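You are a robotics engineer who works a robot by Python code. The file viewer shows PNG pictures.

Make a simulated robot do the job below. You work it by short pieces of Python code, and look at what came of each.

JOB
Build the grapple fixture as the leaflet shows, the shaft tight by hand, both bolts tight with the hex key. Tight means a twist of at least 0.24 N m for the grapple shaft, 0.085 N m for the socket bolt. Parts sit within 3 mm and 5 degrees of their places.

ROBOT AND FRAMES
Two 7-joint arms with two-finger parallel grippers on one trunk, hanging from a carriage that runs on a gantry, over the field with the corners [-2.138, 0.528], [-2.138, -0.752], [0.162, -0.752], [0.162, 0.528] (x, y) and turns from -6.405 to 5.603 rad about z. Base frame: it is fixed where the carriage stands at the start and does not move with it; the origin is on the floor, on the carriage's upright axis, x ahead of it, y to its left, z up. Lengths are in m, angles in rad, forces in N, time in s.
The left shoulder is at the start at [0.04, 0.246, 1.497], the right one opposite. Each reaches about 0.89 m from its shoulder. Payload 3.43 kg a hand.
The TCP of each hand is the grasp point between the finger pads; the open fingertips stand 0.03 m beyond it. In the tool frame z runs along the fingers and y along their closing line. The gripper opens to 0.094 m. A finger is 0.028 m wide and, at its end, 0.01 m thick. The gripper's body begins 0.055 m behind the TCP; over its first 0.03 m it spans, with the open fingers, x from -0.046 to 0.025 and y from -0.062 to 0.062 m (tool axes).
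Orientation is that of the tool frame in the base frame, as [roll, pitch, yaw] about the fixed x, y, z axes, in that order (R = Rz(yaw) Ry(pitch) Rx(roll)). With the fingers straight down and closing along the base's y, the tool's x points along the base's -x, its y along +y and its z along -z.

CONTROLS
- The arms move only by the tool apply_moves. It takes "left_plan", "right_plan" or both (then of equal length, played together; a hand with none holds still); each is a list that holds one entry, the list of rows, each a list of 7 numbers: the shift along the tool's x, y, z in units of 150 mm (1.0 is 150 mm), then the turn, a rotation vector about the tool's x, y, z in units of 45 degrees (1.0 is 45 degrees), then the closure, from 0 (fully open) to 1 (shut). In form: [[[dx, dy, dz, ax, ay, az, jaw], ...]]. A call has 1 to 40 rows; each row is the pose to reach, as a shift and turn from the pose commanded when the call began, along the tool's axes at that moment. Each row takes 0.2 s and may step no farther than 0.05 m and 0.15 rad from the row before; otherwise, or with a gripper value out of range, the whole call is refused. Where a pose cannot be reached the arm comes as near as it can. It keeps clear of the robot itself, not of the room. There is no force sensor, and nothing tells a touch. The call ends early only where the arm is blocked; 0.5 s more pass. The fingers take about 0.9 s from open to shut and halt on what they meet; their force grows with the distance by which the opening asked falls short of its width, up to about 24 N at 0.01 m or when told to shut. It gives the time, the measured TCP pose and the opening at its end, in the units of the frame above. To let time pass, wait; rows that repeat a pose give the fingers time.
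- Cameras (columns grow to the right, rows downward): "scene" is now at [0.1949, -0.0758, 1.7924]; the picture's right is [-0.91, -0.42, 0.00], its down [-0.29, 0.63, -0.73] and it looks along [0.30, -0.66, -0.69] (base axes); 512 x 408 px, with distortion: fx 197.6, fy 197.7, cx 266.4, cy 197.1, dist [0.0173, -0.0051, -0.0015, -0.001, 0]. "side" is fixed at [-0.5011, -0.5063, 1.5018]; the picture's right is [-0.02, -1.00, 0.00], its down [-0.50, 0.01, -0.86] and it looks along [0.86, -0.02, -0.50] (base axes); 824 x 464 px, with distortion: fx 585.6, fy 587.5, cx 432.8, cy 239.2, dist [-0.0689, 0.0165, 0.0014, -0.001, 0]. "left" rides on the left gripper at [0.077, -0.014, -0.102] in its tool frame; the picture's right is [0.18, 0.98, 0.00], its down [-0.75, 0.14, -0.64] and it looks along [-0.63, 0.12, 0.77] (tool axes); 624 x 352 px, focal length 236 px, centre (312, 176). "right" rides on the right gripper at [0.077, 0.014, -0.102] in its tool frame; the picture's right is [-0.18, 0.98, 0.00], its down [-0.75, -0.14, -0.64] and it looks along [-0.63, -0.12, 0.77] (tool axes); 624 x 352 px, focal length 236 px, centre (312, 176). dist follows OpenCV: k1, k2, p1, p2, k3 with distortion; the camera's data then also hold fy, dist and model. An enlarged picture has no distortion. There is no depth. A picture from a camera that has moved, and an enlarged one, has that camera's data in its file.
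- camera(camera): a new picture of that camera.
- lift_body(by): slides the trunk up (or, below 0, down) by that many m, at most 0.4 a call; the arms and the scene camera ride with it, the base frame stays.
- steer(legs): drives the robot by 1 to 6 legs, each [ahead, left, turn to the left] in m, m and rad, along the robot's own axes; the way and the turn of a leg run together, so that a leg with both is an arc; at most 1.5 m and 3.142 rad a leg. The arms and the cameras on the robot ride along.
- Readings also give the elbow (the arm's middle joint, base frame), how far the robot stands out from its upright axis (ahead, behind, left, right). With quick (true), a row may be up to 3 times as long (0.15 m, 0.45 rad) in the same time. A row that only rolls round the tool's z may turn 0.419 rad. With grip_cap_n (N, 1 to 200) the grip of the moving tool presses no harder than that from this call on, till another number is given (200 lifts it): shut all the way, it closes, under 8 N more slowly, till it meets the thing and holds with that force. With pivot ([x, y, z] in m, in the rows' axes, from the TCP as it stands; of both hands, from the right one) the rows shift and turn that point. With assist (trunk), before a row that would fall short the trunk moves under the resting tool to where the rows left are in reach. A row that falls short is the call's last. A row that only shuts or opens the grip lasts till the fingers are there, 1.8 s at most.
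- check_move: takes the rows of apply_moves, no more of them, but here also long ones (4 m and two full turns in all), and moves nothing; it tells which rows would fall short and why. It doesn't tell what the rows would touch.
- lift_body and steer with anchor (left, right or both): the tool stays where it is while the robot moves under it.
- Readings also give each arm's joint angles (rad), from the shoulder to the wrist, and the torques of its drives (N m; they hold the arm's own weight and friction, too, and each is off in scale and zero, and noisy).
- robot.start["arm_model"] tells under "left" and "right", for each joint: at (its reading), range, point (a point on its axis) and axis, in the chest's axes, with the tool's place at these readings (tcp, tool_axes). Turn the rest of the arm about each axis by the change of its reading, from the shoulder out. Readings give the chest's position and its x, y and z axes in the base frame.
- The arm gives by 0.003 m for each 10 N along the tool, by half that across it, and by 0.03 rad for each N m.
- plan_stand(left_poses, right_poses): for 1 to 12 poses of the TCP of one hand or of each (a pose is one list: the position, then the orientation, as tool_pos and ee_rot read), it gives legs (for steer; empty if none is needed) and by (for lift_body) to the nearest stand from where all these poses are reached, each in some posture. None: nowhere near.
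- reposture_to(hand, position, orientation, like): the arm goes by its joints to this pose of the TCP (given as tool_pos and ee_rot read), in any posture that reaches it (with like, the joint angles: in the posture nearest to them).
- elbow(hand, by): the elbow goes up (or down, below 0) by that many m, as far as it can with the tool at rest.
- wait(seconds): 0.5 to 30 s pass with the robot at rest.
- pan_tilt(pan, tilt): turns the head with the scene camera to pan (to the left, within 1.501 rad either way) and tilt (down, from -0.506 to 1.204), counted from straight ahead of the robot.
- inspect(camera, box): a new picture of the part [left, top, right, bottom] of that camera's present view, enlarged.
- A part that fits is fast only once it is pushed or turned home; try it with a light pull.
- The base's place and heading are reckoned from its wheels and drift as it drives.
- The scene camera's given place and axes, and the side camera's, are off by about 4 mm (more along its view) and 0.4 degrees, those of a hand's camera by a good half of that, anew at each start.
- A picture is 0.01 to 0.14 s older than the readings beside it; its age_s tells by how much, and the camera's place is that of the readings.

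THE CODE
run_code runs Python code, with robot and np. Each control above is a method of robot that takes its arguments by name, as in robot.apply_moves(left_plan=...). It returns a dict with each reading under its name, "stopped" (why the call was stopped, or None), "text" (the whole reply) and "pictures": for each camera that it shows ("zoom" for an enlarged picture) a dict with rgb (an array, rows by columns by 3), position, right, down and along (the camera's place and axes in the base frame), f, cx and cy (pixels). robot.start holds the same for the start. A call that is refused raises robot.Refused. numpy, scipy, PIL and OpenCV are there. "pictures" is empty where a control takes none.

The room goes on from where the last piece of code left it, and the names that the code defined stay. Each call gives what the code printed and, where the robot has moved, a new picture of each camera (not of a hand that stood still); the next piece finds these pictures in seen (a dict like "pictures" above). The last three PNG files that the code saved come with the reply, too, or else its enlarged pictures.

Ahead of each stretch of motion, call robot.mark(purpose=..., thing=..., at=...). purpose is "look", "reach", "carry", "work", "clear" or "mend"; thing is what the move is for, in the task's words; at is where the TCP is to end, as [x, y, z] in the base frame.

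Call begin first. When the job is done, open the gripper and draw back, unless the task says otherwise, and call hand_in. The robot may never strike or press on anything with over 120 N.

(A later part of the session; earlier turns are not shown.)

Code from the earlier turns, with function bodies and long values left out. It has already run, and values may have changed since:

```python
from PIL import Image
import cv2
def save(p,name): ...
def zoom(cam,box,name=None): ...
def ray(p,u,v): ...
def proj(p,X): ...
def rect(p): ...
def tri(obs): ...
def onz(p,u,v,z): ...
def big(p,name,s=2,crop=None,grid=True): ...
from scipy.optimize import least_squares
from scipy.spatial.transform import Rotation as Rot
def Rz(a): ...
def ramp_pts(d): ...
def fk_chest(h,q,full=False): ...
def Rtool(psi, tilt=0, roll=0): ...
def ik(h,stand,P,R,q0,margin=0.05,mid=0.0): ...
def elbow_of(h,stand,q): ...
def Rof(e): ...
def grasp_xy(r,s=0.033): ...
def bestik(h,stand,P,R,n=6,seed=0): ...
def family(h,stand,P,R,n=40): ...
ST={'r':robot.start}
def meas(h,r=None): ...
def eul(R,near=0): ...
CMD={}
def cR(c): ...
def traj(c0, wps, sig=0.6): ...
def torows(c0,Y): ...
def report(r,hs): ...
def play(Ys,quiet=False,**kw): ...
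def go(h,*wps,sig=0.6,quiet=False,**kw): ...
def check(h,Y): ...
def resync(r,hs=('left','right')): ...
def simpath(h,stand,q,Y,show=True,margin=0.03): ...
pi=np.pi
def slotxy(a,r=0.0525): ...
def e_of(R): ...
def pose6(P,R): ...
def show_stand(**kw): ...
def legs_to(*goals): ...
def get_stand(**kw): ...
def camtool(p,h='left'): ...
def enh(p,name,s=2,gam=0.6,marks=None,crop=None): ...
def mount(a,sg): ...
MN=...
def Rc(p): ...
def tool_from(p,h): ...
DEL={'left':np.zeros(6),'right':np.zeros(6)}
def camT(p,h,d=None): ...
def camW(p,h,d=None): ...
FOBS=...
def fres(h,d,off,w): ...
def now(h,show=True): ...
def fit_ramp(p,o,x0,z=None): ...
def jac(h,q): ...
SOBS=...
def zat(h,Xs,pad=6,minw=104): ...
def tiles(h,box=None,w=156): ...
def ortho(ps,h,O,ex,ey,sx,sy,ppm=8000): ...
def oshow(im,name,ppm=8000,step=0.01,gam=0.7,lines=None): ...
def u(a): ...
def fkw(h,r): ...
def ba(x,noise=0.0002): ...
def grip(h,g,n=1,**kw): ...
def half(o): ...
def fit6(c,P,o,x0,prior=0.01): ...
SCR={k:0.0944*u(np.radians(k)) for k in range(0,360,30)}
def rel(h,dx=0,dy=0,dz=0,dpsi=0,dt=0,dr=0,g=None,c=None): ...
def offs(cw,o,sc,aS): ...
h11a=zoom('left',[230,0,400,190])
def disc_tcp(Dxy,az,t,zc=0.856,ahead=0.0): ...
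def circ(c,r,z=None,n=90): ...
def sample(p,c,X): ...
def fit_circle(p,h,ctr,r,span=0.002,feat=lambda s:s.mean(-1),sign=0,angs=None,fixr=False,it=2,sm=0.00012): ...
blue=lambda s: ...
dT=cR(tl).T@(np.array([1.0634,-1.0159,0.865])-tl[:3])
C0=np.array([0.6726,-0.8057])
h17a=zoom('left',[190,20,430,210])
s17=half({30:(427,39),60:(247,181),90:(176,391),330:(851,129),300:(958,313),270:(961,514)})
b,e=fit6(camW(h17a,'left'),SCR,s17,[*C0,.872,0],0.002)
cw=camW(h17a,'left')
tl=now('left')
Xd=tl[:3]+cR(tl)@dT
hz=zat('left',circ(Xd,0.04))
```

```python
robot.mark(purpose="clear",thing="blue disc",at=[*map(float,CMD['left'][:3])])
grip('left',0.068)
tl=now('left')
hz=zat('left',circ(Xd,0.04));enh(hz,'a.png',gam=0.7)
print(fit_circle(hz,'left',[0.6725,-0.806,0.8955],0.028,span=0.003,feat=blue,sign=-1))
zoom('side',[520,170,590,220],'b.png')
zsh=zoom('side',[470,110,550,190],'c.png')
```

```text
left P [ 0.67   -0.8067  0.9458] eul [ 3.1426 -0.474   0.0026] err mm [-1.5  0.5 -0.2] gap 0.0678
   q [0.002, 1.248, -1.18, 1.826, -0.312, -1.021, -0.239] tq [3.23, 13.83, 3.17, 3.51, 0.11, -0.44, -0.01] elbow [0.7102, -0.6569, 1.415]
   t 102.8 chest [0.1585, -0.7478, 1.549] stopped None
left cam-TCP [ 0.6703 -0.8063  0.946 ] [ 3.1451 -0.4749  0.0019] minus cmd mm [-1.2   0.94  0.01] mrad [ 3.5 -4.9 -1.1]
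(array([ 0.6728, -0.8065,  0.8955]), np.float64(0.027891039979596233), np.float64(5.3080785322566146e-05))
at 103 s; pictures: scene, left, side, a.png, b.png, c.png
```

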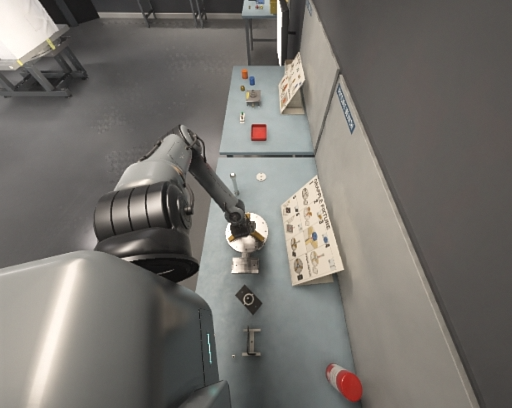

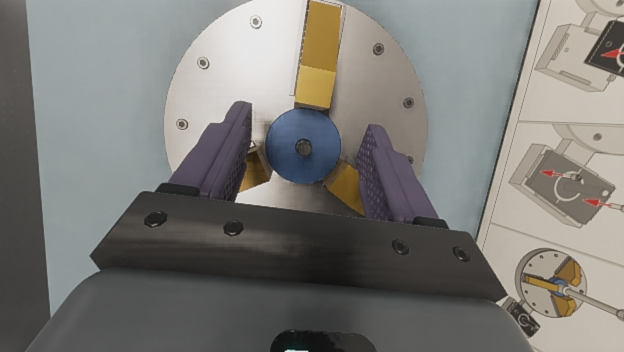

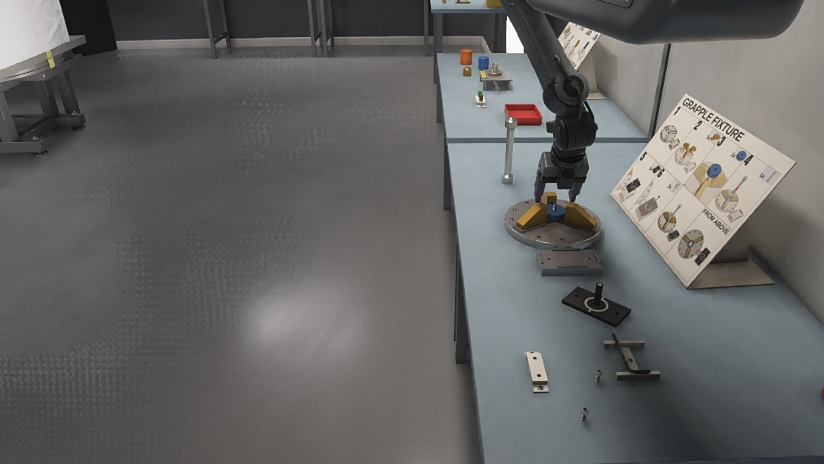

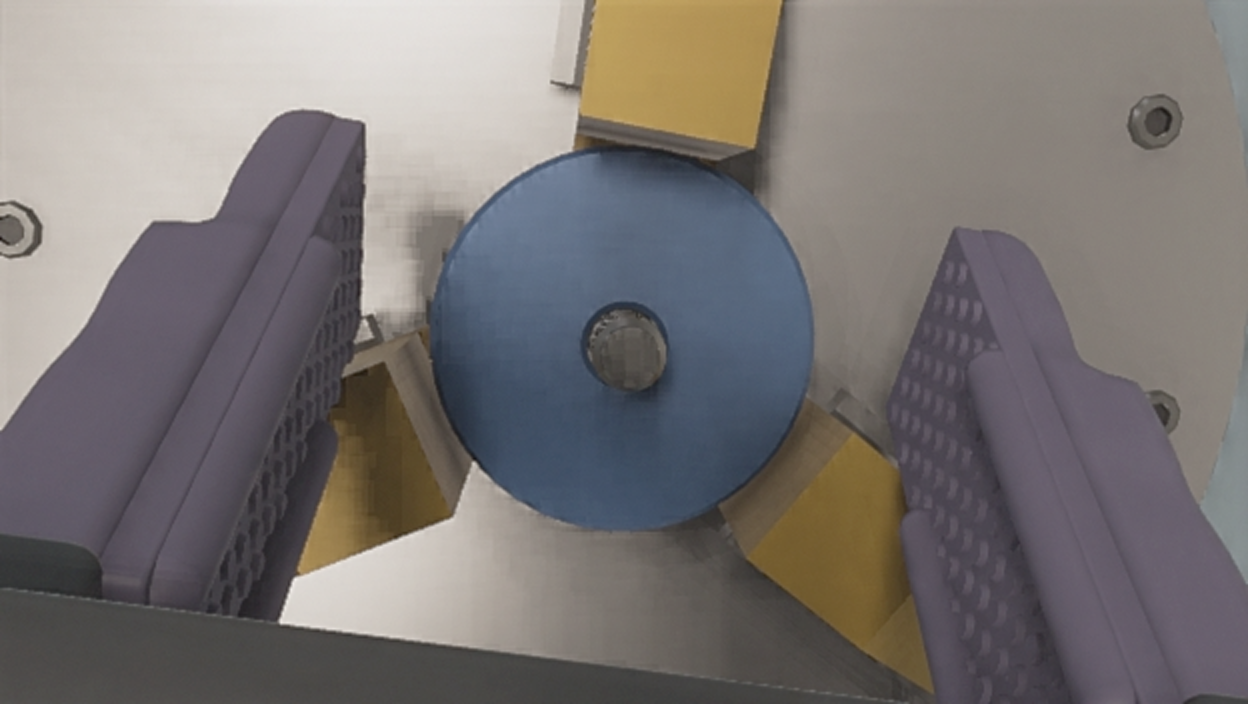

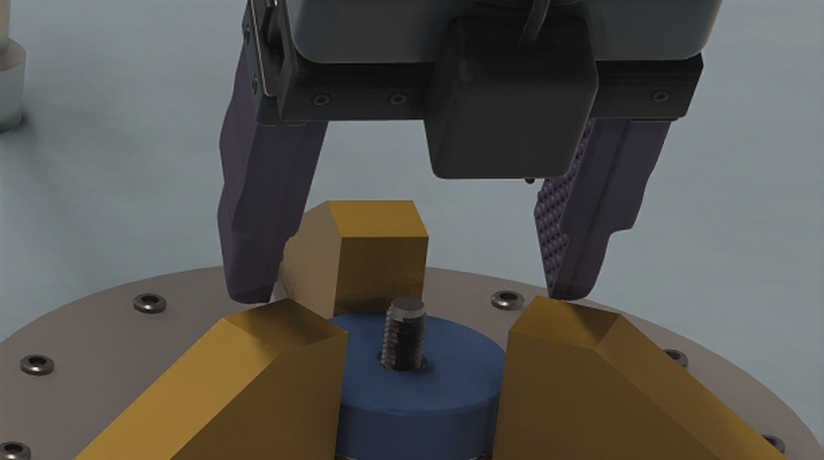

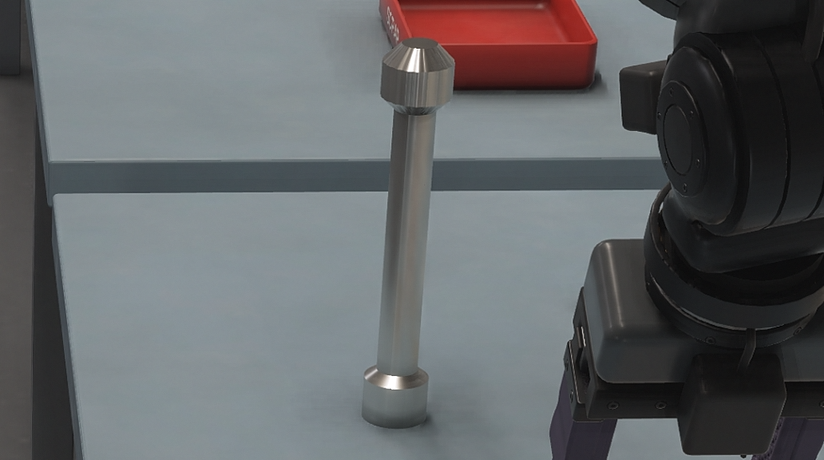

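```python
# profile of the shaft from the side camera (axis near the side-frame place)
ax=np.array([0.9134,-0.7291])
def on_axis_plane(p,uv,ax):
    d=ray(p,*uv);n=np.r_[ax-p['position'][:2],0];n/=np.linalg.norm(n)
    X=p['position']+d*((np.r_[ax,0]-p['position'])@n)/(d@n);return (X[:2]-ax)@[-n[1],n[0]],X[2]-0.849
for n,uv in dict(botL=(361,410),botR=(427,413),colL=(364,377),colR=(429,381),rodL=(384,250),rodR=(425,250),hL0=(380,92),hR0=(453,96),hL1=(382,62),hR1=(455,65),topL=(403,43),topR=(437,45)).items(): print(n,np.array(on_axis_plane(zsh,uv,ax))*1000)
cw=camW(h11a,'left');print(onz(cw,178/2,385/2,0.85+0.018))
for zc in (1.549,1.59,1.625):
    st=(0.158,-0.748,-1.31,zc);q=np.array(ST['r']['left_joint angles'])
    c0=rel('left',dz=zc-1.549)
    Q,e=simpath('left',st,q,traj(c0,[([0.9225,-0.735,1.10,2*pi-.3,0,0,.06],),([0.9225,-0.735,1.032,2*pi-.3,0,0,.06],)]));print(zc,'pick',Q[-1].round(2),e)
    c1=np.array([*C0,1.09,2*pi-.3,0,0,0])
    Q,e=simpath('left',st,Q[-1],traj([0.9225,-0.735,1.032,2*pi-.3,0,0,.06],[(c1,)]));print('   stud',Q[-1].round(2),e)
    Q,e=simpath('left',st,Q[-1],traj(c1,[(rel('left',dpsi=-5.6,c=c1),)]));print('   after stroke',Q[-1].round(2),e)
```

```text
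botL [15.3459  0.4679]
botR [-15.1575   0.8774]
colL [14.9514 17.2323]
colR [-14.9622  17.0686]
rodL [ 9.6708 80.286 ]
rodR [-8.7274 81.3113]
hL0 [ 16.0639 154.5178]
hR0 [-16.0106 154.2358]
hL1 [ 16.0373 168.2647]
hR1 [-15.8538 168.4035]
topL [  7.4327 177.3021]
topR [ -7.3937 177.0836]
[ 0.9206 -0.7346  0.868 ]
1.549 pick [-0.07  1.53 -0.92  1.15 -0.61  0.31  2.34] 0.0001515626481824993
   stud [-0.1   1.79 -0.92  2.14 -0.56 -0.27  2.9 ] 0.00018085210830071018
   after stroke [-0.65  1.97 -0.57  2.15 -0.31 -0.24 -2.6 ] 9.866615707553402e-05
1.59 pick [-0.11  1.35 -0.73  0.96 -0.74  0.24  2.15] 0.00015095943841798607
   stud [-0.42  1.69 -0.65  2.04 -0.52 -0.3   2.85] 0.00013398564658495513
   after stroke [-1.01  1.98 -0.32  2.05 -0.2  -0.26 -2.57] 0.00019091409288821126
1.625 pick [-0.01  1.18 -0.65  0.72 -0.84  0.18  1.93] 0.00015066011823498964
   stud [-0.67  1.52 -0.35  1.93 -0.59 -0.34  2.75] 0.0001817584116328603
   after stroke [-0.52  1.54 -0.51  1.93 -0.58 -0.34 -2.84] 7.462690740826903e-05
at 103 s; pictures: none, as the robot has not moved
```

```python
SH=np.array([0.9212,-0.7346])
robot.mark(purpose="clear",thing="blue disc",at=[*map(float,CMD['left'][:3]+[0,0,.06])])
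r=robot.lift_body(by=0.06);ST['r']=r
for h in CMD: CMD[h][2]+=0.06
print(r['chest position'])
ps=2*pi-0.25
W=[([0.70,-0.80,1.09,pi+.35,-0.35,0,.066],0.03,0.14),([0.86,-0.75,1.115,ps-.5,0,0,.066],0.04,0.14),([*(SH+[.001,0]),1.105,ps,0.003,0,.066],0.02,0.14),([*(SH+[.001,0]),1.08,ps,0.003,0,.066],0.009)]
Y=traj(CMD['left'],W,0.6);tx=robot.check_move(left_plan=[torows(CMD['left'],Y)])['text'];print(len(Y),tx)
robot.mark(purpose="reach",thing="grapple shaft",at=[*map(float,SH),1.032])
if tx.startswith('every'):
    play({'left':Y});tl=now('left')
    h18a=zoom('left',[220,0,400,170]);enh(h18a,'a.png',gam=0.8)
    zoom('side',[470,90,550,190],'b.png')
```

```text
[0.1572, -0.7475, 1.609]
27 every row is in reach
left P [ 0.9204 -0.7345  1.0801] eul [6.0346 0.007  0.0036] err mm [-1.8  0.1  0.1] gap 0.0665
   q [0.072, 1.511, -1.086, 1.141, -0.585, 0.295, 2.403] tq [4.32, 22.09, 4.36, -3.04, -0.18, -0.01, 0.06] elbow [0.7353, -0.6557, 1.5624]
   t 109.8 chest [0.1572, -0.7476, 1.609] stopped None
left cam-TCP [ 0.9205 -0.7338  1.0819] [6.0325 0.0059 0.0023] minus cmd mm [-1.69  0.78  1.89] mrad [-0.6  2.9  2.3]
at 110 s; pictures: scene, right, left, side, a.png, b.png
```

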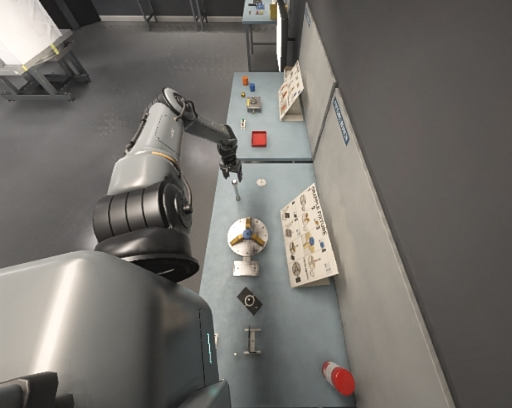

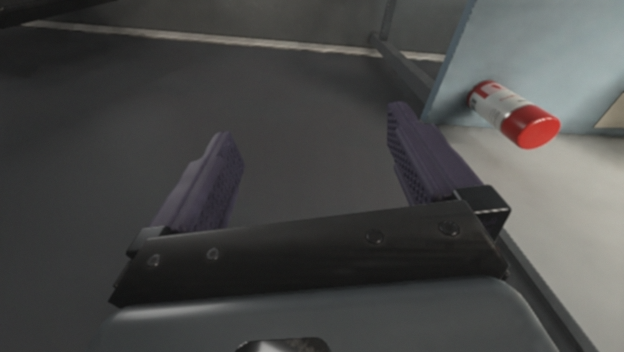

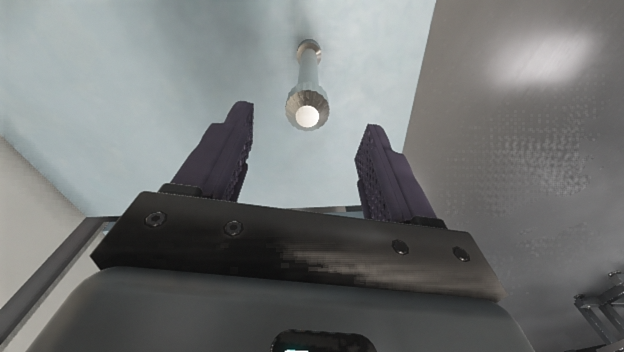

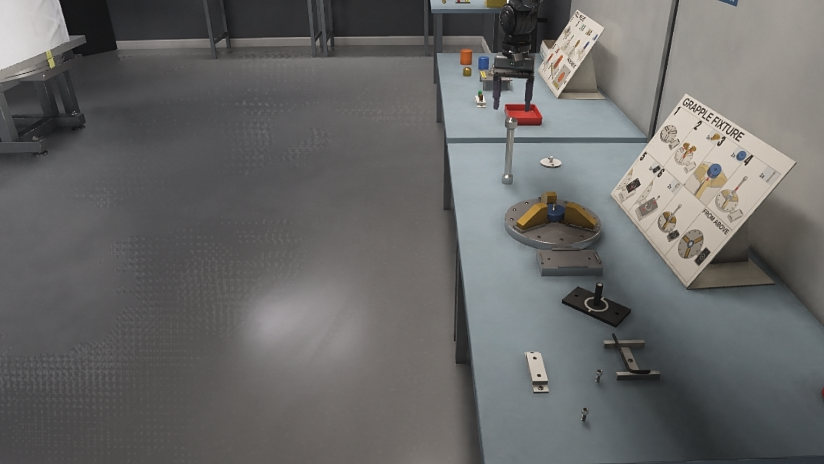

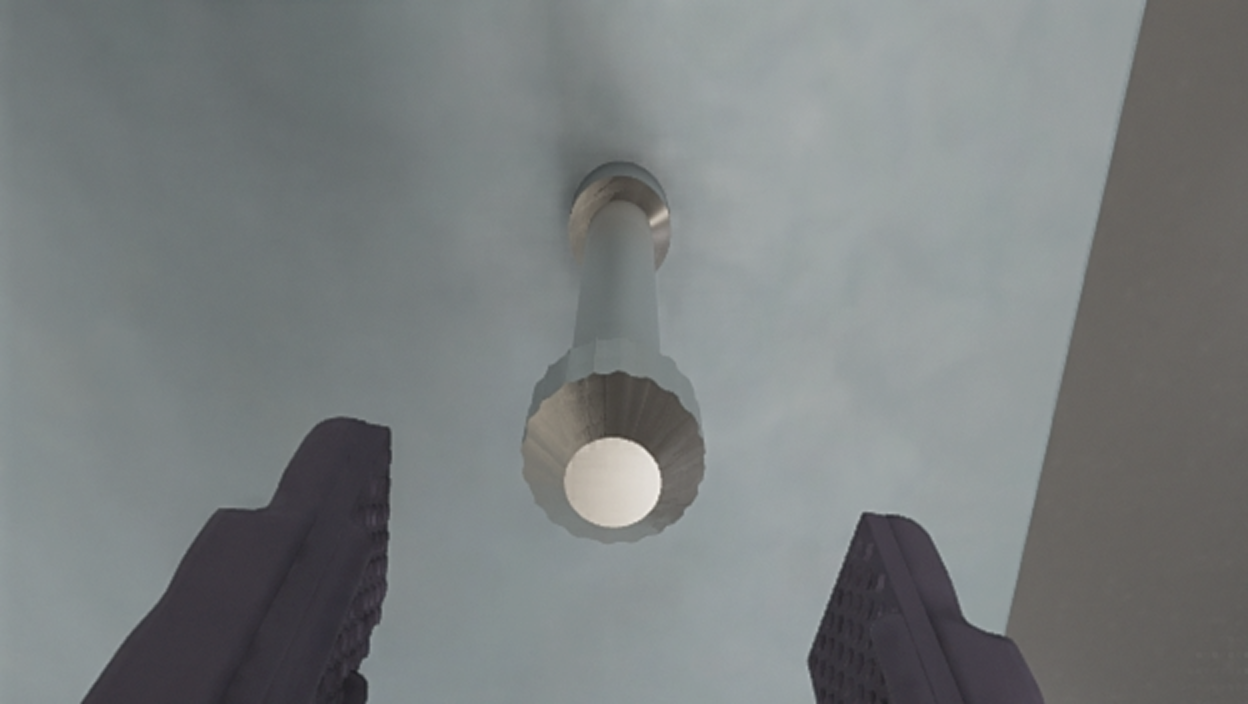

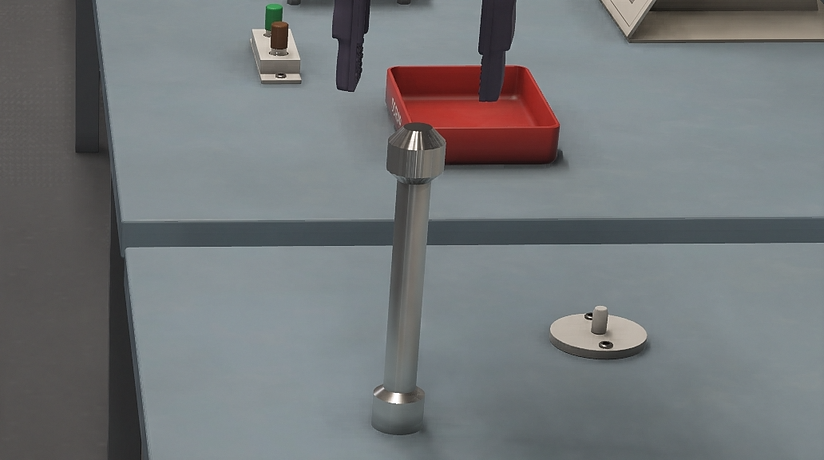

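```python
def pert(c,w,P):
    R=Rot.from_rotvec(w[3:]).as_matrix()
    return dict(c,position=P+R@(c['position']-P)+w[:3],right=R@c['right'],down=R@c['down'],along=R@c['along'])
def ba2(x,sp=0.0006,sr=0.0012):
    d=x[:6];off,w,x0,z0=x[6:10];cx,cy,ca,cr,cz=x[10:15];r=[]
    for p,g,sx,sy,uv in FOBS['left']:
        r+=list((proj(camT(p,'left',d),[x0+sx*w/2,sy*(g/2+off),z0])-uv)/p['f']*0.15/0.00015)
    r+=list(d[:3]/0.003)+list(d[3:]/0.005)+[(off-.001)/.002,(w-.028)/.001,x0/0.0007,(z0-.03)/0.0007]
    for i,(p,o) in enumerate(SOBS):
        wv=x[15+6*i:21+6*i];c=pert(camW(p,'left',d),wv,tool_from(p,'left')[0]);r+=list(wv[:3]/sp)+list(wv[3:]/sr)
        for k,uv in o.items(): r+=list((proj(c,np.array([cx,cy,cz])+cr*u(ca+np.radians(k)))-uv)/0.4)
    return np.array(r)
x0=np.r_[DEL['left'],.001,.028,0,.03,*C0,0,.0944,.872,np.zeros(6*len(SOBS))]
s=least_squares(ba2,x0,x_scale=1e-3);print(s.x[:10]*1000,s.x[10:15]);print(np.sqrt(np.diag(np.linalg.inv(s.jac.T@s.jac)))[:15]*1000)
print((s.x[15:].reshape(-1,6)*1000).round(2),np.std(s.fun))
```

```text
[-3.0537  2.507   1.2602 -1.3828 -1.4138 -2.0021  0.9564 27.6763 -0.4306 29.592 ] [ 0.6723 -0.806   0.0001  0.0952  0.8716]
[0.3531 0.172  0.7442 0.8167 1.384  1.176  0.1845 0.1752 0.3532 0.6124 0.2272 0.2446 1.2063 0.1729 0.7426]
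[[ 0.07 -0.39  0.6  -0.35  0.39 -0.88]
 [-0.04 -0.55 -0.42  0.46 -1.25 -0.63]
 [ 0.46  0.74  0.65 -1.04  0.32  2.44]
 [ 0.01 -0.34 -0.42  0.21 -0.15 -0.79]
 [-0.21  0.28  0.53  0.4  -0.24  0.62]
 [-0.19  1.1  -0.2   0.27 -0.11  0.39]
 [-0.59 -0.49 -0.23  0.3  -0.87 -1.32]
 [ 0.75 -0.78  0.67 -0.07  0.25  0.37]
 [-0.18  0.31 -0.77  0.2  -0.05  0.41]
 [-0.08  0.13 -0.4   0.24 -0.02  0.27]] 0.6682490577065863
at 110 s; pictures: none, as the robot has not moved
```

```python
DEL['left']=s.x[:6].copy();C0=s.x[10:12].copy();SCR={k:0.0952*u(np.radians(k)) for k in range(0,360,30)}
hz=zat('left',[[*SH,0.85],[*SH,1.03]],pad=22);enh(hz,'a.png',gam=0.8)
for zt in (1.025,1.027,1.029):
    X=onz(camW(h18a,'left'),613/2,482/2,zt)
    print(zt,fit_circle(hz,'left',X,0.0074,span=0.001,sign=-1))
X=onz(camW(h18a,'left'),619/2,232/2,0.867);print(X)
print(fit_circle(hz,'left',X,0.015,span=0.0015,feat=lambda s:s[...,0]-s[...,2],sign=-1,angs=ps+pi+np.linspace(-1.9,1.9,60)))
```

```text
1.025 (array([ 0.9231, -0.735 ,  1.025 ]), np.float64(0.008379242243218883), np.float64(1.8259769329940535e-05))
1.027 (array([ 0.9221, -0.7349,  1.027 ]), np.float64(0.008287997630088398), np.float64(2.000300608080447e-05))
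1.029 (array([ 0.9211, -0.7348,  1.029 ]), np.float64(0.008183739480527759), np.float64(1.9387123526217083e-05))
[ 0.9209 -0.735   0.867 ]
(array([ 0.9214, -0.7349,  0.867 ]), np.float64(0.015247449027763501), np.float64(6.149993317104956e-05))
at 110 s; pictures: a.png
```

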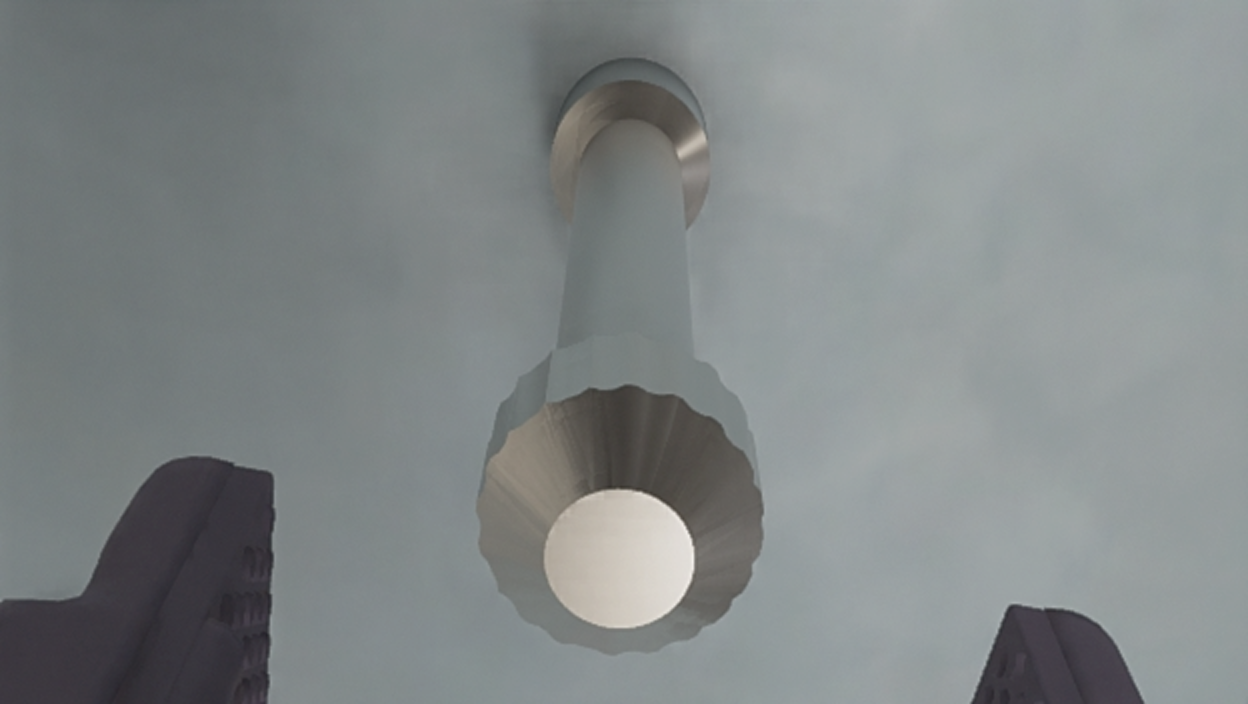

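```python
SH=np.array([0.9214,-0.7349])
go('left',(rel('left',0.0009,-0.0011,-0.0484,0,-0.005,-0.002,g=0.05),0.007))
tl=now('left')
hz=zat('left',[[*SH,0.85],[*SH,1.03]],pad=25);enh(hz,'a.png',gam=0.8)
cw=camW(hz,'left')
t_,r_,_=fit_circle(hz,'left',[*SH,1.0285],0.0082,span=0.002,sign=-1);print(t_,r_)
c_,r2,_=fit_circle(hz,'left',[*SH,0.867],0.0152,span=0.002,feat=lambda s:s[...,0]-s[...,2],sign=-1,angs=ps+pi+np.linspace(-1.7,1.7,60));print(c_,r2)
print('in tool',cR(tl).T@(t_-tl[:3])*1000,cR(tl).T@(c_-tl[:3])*1000)
```

```text
left P [ 0.9205 -0.7337  1.031 ] eul [6.0346 0.002  0.0016] err mm [-2.6  2.  -0.6] gap 0.0505
   q [0.129, 1.337, -1.089, 0.92, -0.627, 0.302, 2.286] tq [4.26, 21.77, 4.19, -3.12, -0.07, -0.03, 0.07] elbow [0.7245, -0.6661, 1.5056]
   t 112.5 chest [0.1572, -0.7475, 1.609] stopped None
left cam-TCP [ 0.9196 -0.7326  1.0321] [ 6.0316 -0.0005  0.002 ] minus cmd mm [-3.53  3.14  0.49] mrad [-1.6  1.5  4. ]
[ 0.9196 -0.7326  1.0285] 0.008245865543438277
[ 0.9217 -0.7331  0.867 ] 0.015706982424592793
in tool [-0.0285 -0.0687  3.5904] [ -2.268   -0.3262 165.0891]
at 113 s; pictures: scene, left, side, a.png
```

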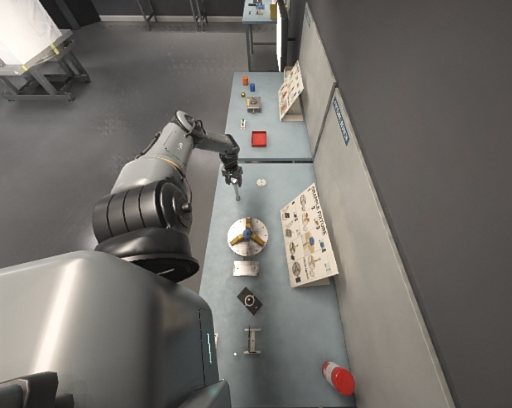

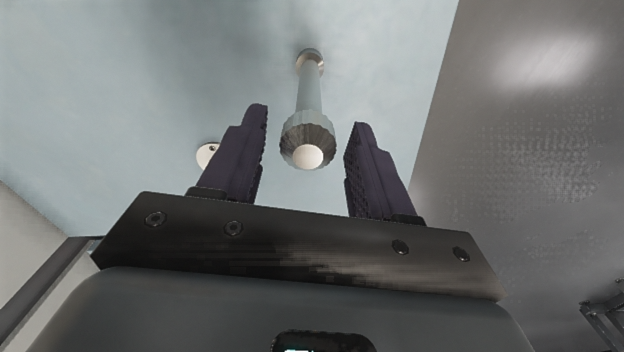

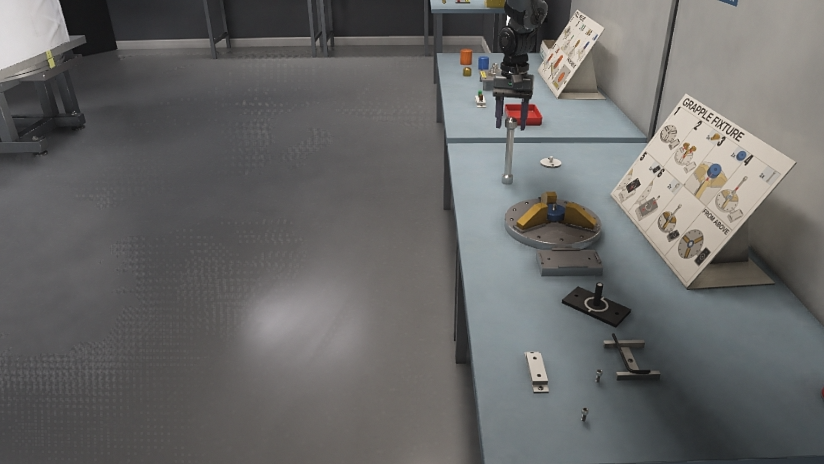

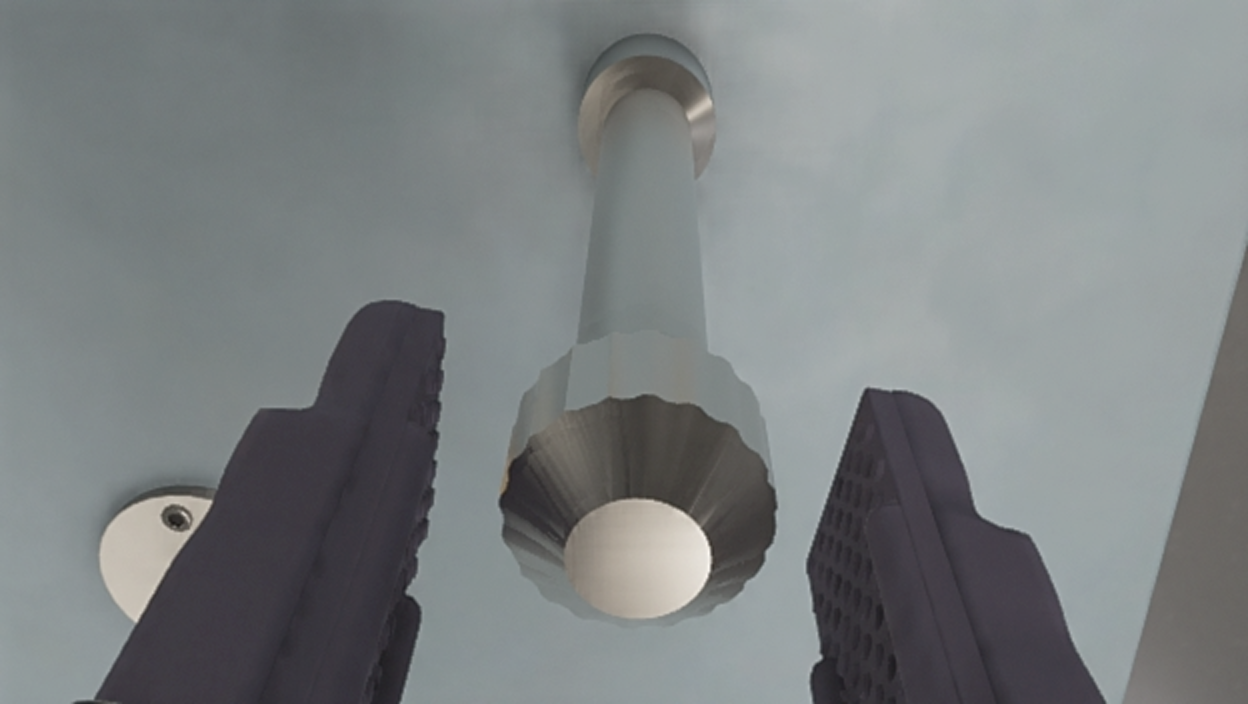

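```python
def overlay(p,h,curves,name,s=2,gam=0.8,c=None):
    c=c or (camW(p,h) if h in MN else p)
    im=cv2.resize(np.clip(255*(p['rgb']/255.)**gam,0,255).astype(np.uint8),None,fx=s,fy=s,interpolation=cv2.INTER_CUBIC)
    for X in curves:
        for m in proj(c,X)*s-.5:
            if np.abs(m).max()<5000: cv2.circle(im,(int(m[0]*16),int(m[1]*16)),14,(255,0,0),-1,cv2.LINE_AA,4)
    Image.fromarray(im).save(name)
hzA=zoom('left',[257,42,361,101]);hzB=zoom('left',[257,116,361,175])
P_=[0.9200,-0.7327]
overlay(hzA,'left',[circ([*P_,0.85],0.0152,n=40),circ([*P_,0.867],0.0152,n=40)],'a.png')
overlay(hzB,'left',[circ([*P_,1.028],0.0082,n=30),circ([*P_,1.0195],0.0161,n=50),circ([*P_,1.0055],0.0161,n=50)],'b.png')
zoom('side',[485,108,541,140],'c.png')
```

```text
at 113 s; pictures: a.png, b.png, c.png
```

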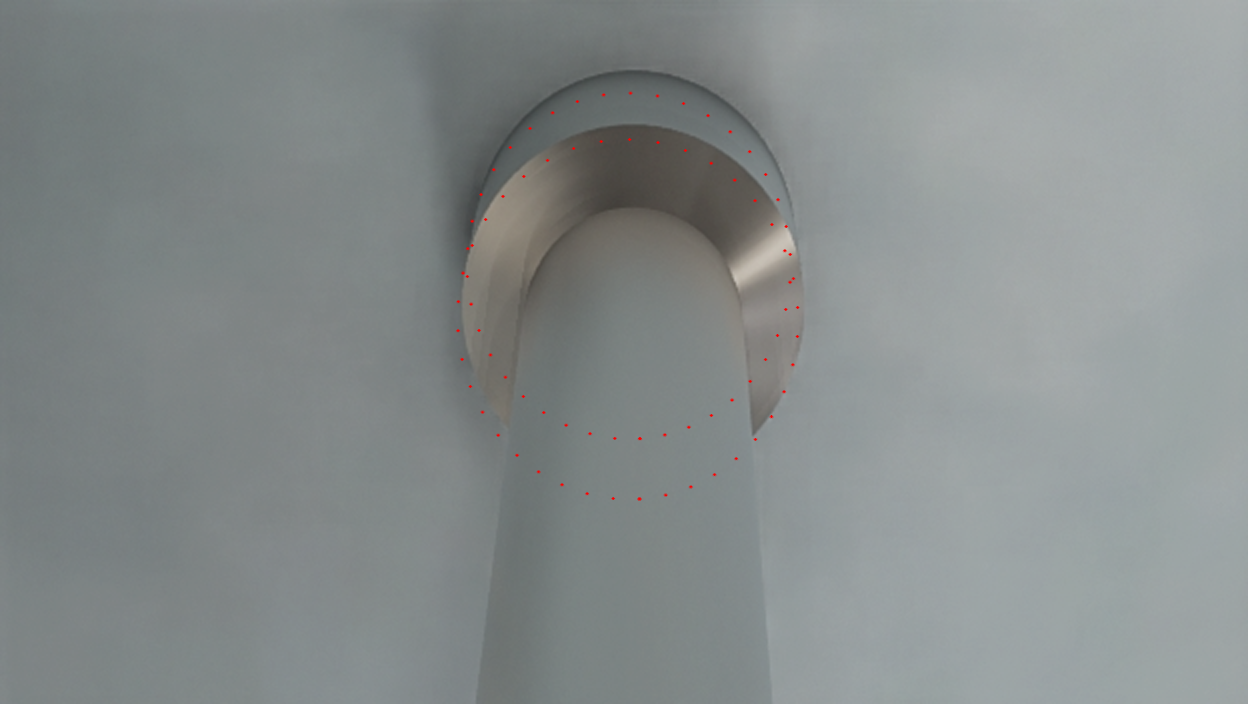

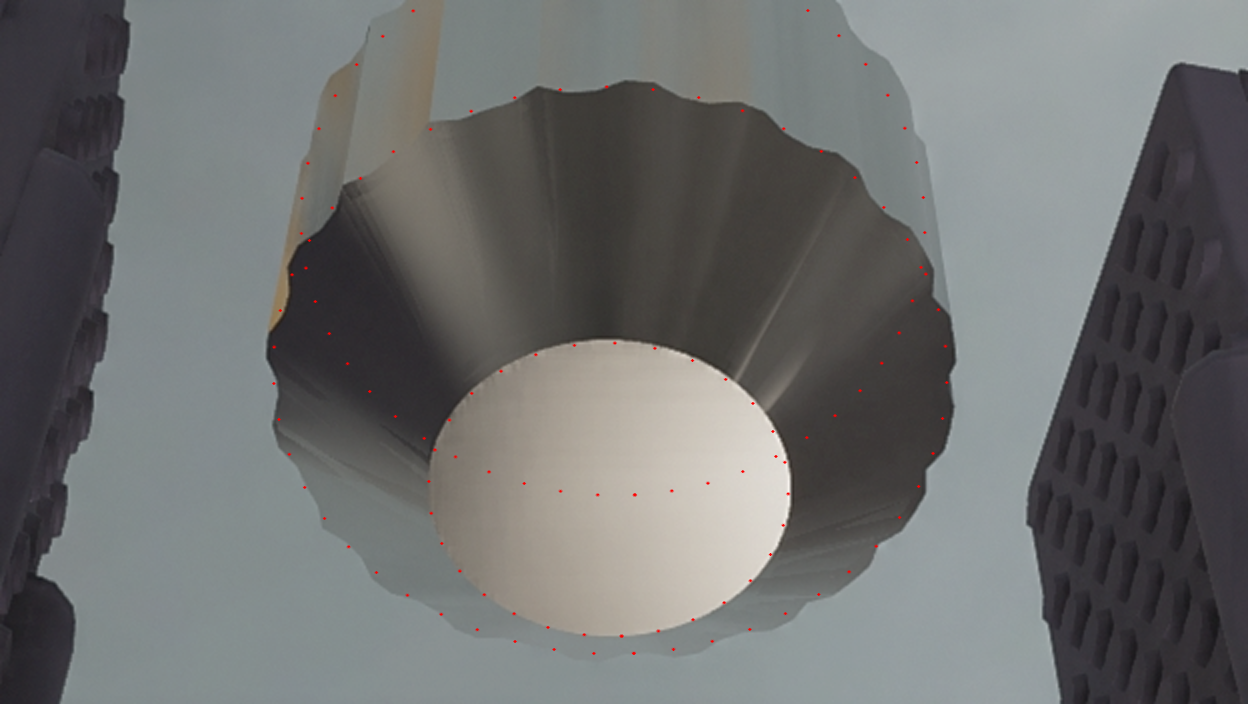

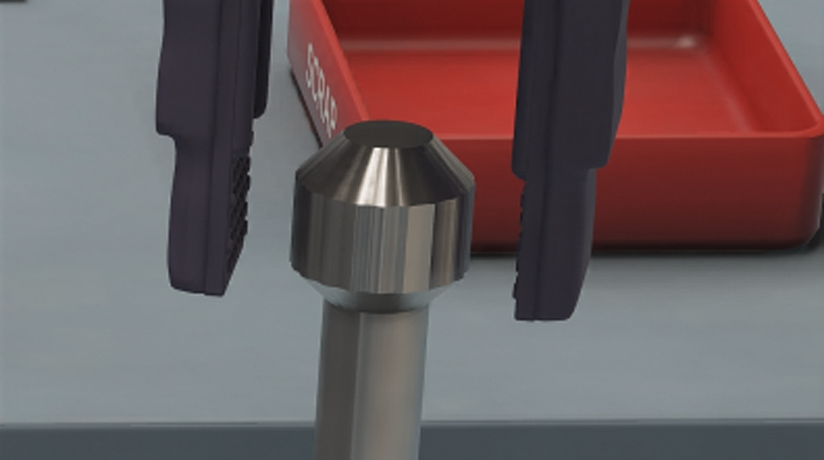

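```python
d=-0.0013*u(ps)
go('left',(rel('left',d[0],d[1],0.0005),0.002),quiet=True)
grip('left',0.0,grip_cap_n=200)
tl=now('left')
hzA=zoom('left',[257,42,361,101]);hzB=zoom('left',[257,116,361,175])
def shaft_in_tool(hzB,z0=0.0025):
    c=camT(hzB,'left');f=dict(c);  # tool frame, z along the fingers
    t_,r_,e=fit_circle(f,None,[0,0,z0],0.00815,span=0.003,sign=-1,it=3);return t_,r_,e
print(shaft_in_tool(hzB))
cT=camT(hzA,'left')
overlay(hzA,'left',[circ([0,0,0.1825],0.0152,n=40),circ([0,0,0.163],0.0152,n=40)],'a.png',c=cT)
overlay(hzB,'left',[circ([0,0,0.0025],0.00815,n=30),circ([0,0,0.0115],0.0161,n=50)],'b.png',c=camT(hzB,'left'))
```

```text
left P [ 0.9185 -0.7346  1.032 ] eul [6.0346 0.002  0.0016] err mm [-3.3  0.8 -0.1] gap 0.0309
   q [0.122, 1.344, -1.087, 0.932, -0.623, 0.298, 2.293] tq [4.33, 21.62, 3.8, -2.8, -0.07, 0.04, 0.08] elbow [0.7234, -0.6657, 1.5073]
   t 114.4 chest [0.1573, -0.7475, 1.609] stopped None
left cam-TCP [ 0.9201 -0.7332  1.0323] [6.032  0.0009 0.0022] minus cmd mm [-1.73  2.14  0.2 ] mrad [-1.2  2.9  4.2]
(array([ 0.0003, -0.    ,  0.0025]), np.float64(0.008067763491329342), np.float64(2.0230656094258337e-05))
at 114 s; pictures: scene, left, side, a.png, b.png
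```

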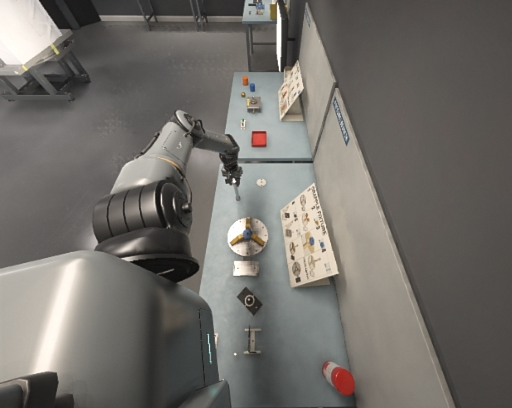

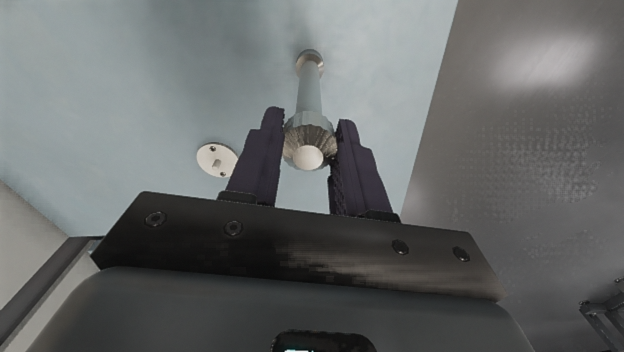

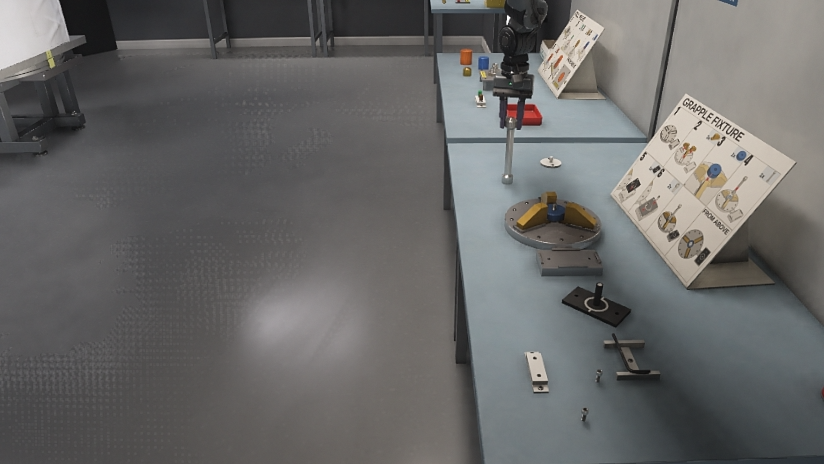

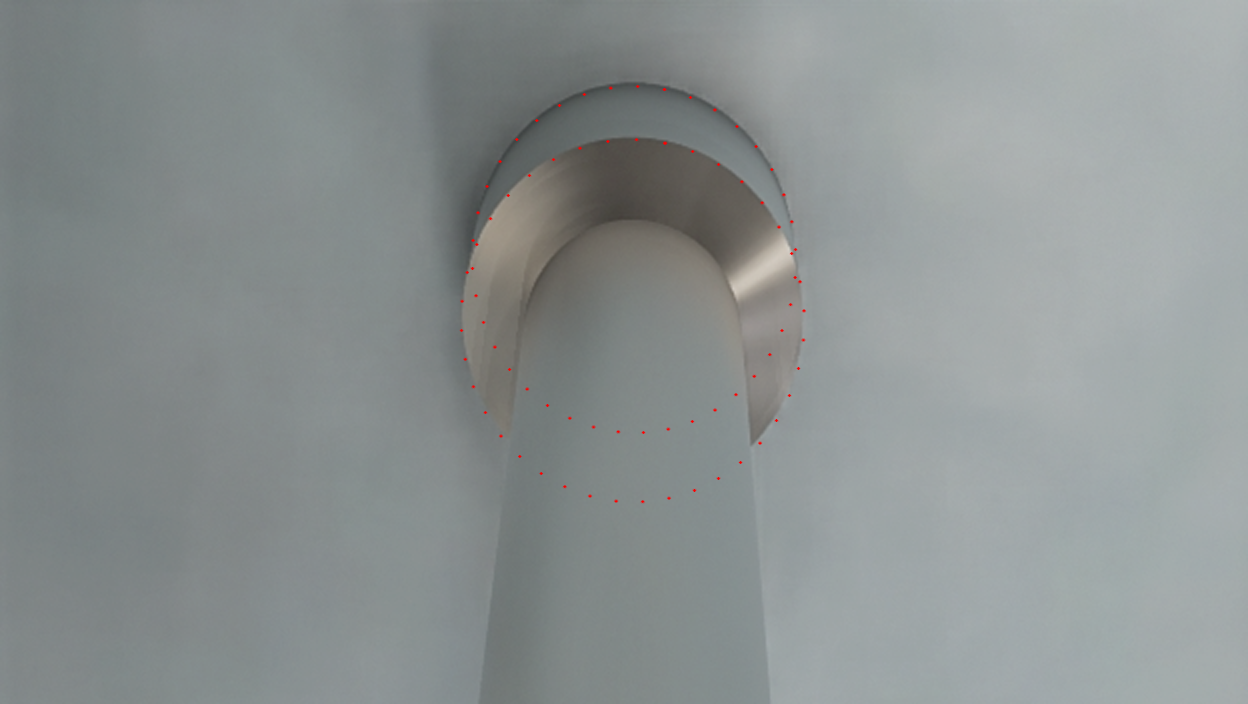

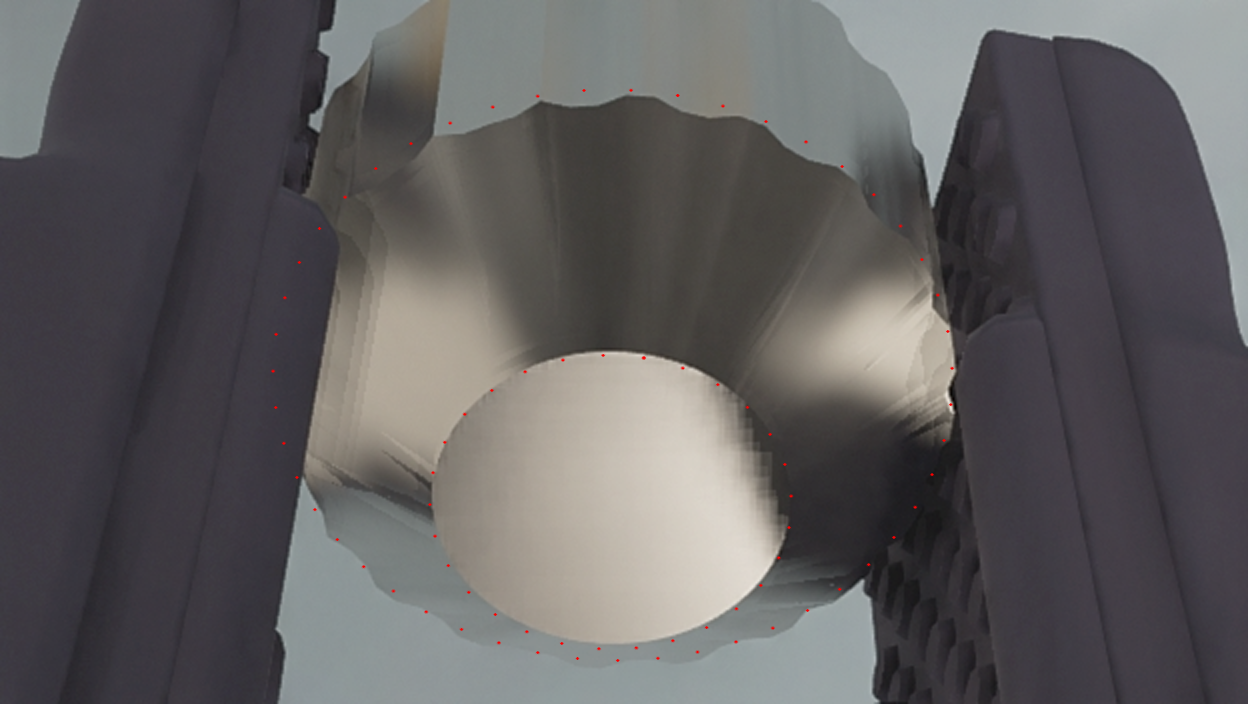

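```python
c=CMD['left'].copy()
g=np.r_[C0+[0.0012,0.0],1.110,ps,0.0,0.0,0]
W=[(rel('left',-0.004,0,0.04),0.009),([c[0]-.06,c[1]-.015,1.14,ps,0,0,0],0.018),(rel('left',0.012,0,0.026,c=g),0.025),(g,0.006)]
Y=traj(CMD['left'],W,0.7);tx=robot.check_move(left_plan=[torows(CMD['left'],Y)])['text'];print(len(Y),tx)
robot.mark(purpose="carry",thing="grapple shaft",at=[*map(float,C0),1.094])
if tx.startswith('every'):
    play({'left':Y});tl=now('left')
    hzA=zoom('left',[257,42,361,101]);hzB=zoom('left',[257,116,361,175]);print(shaft_in_tool(hzB))
    overlay(hzA,'left',[circ([0,0,0.1825],0.0152,n=40),circ([0,0,0.163],0.0152,n=40)],'a.png',c=camT(hzA,'left'))
    h19a=zoom('left',[200,0,420,130]);enh(h19a,'b.png',gam=0.8)
    zs=zoom('side',[525,180,585,220],'c.png')
```

```text
24 every row is in reach
left P [ 0.6718 -0.8061  1.1087] eul [6.0346 0.002  0.0016] err mm [-1.7 -0.1 -1.3] gap 0.0309
   q [0.045, 1.649, -1.072, 2.039, -0.576, -0.321, 2.876] tq [3.97, 15.79, 4.83, 2.2, -0.12, -0.11, -0.08] elbow [0.7404, -0.6494, 1.6067]
   t 119.6 chest [0.1572, -0.7475, 1.609] stopped None
left cam-TCP [ 0.6718 -0.8042  1.1085] [6.0332 0.0003 0.0004] minus cmd mm [-1.71  1.82 -1.47] mrad [0.1 0.3 0.4]
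(array([ 0.0003, -0.    ,  0.0025]), np.float64(0.008062741757608675), np.float64(3.263956820589997e-05))
at 120 s; pictures: scene, left, side, a.png, b.png, c.png
```

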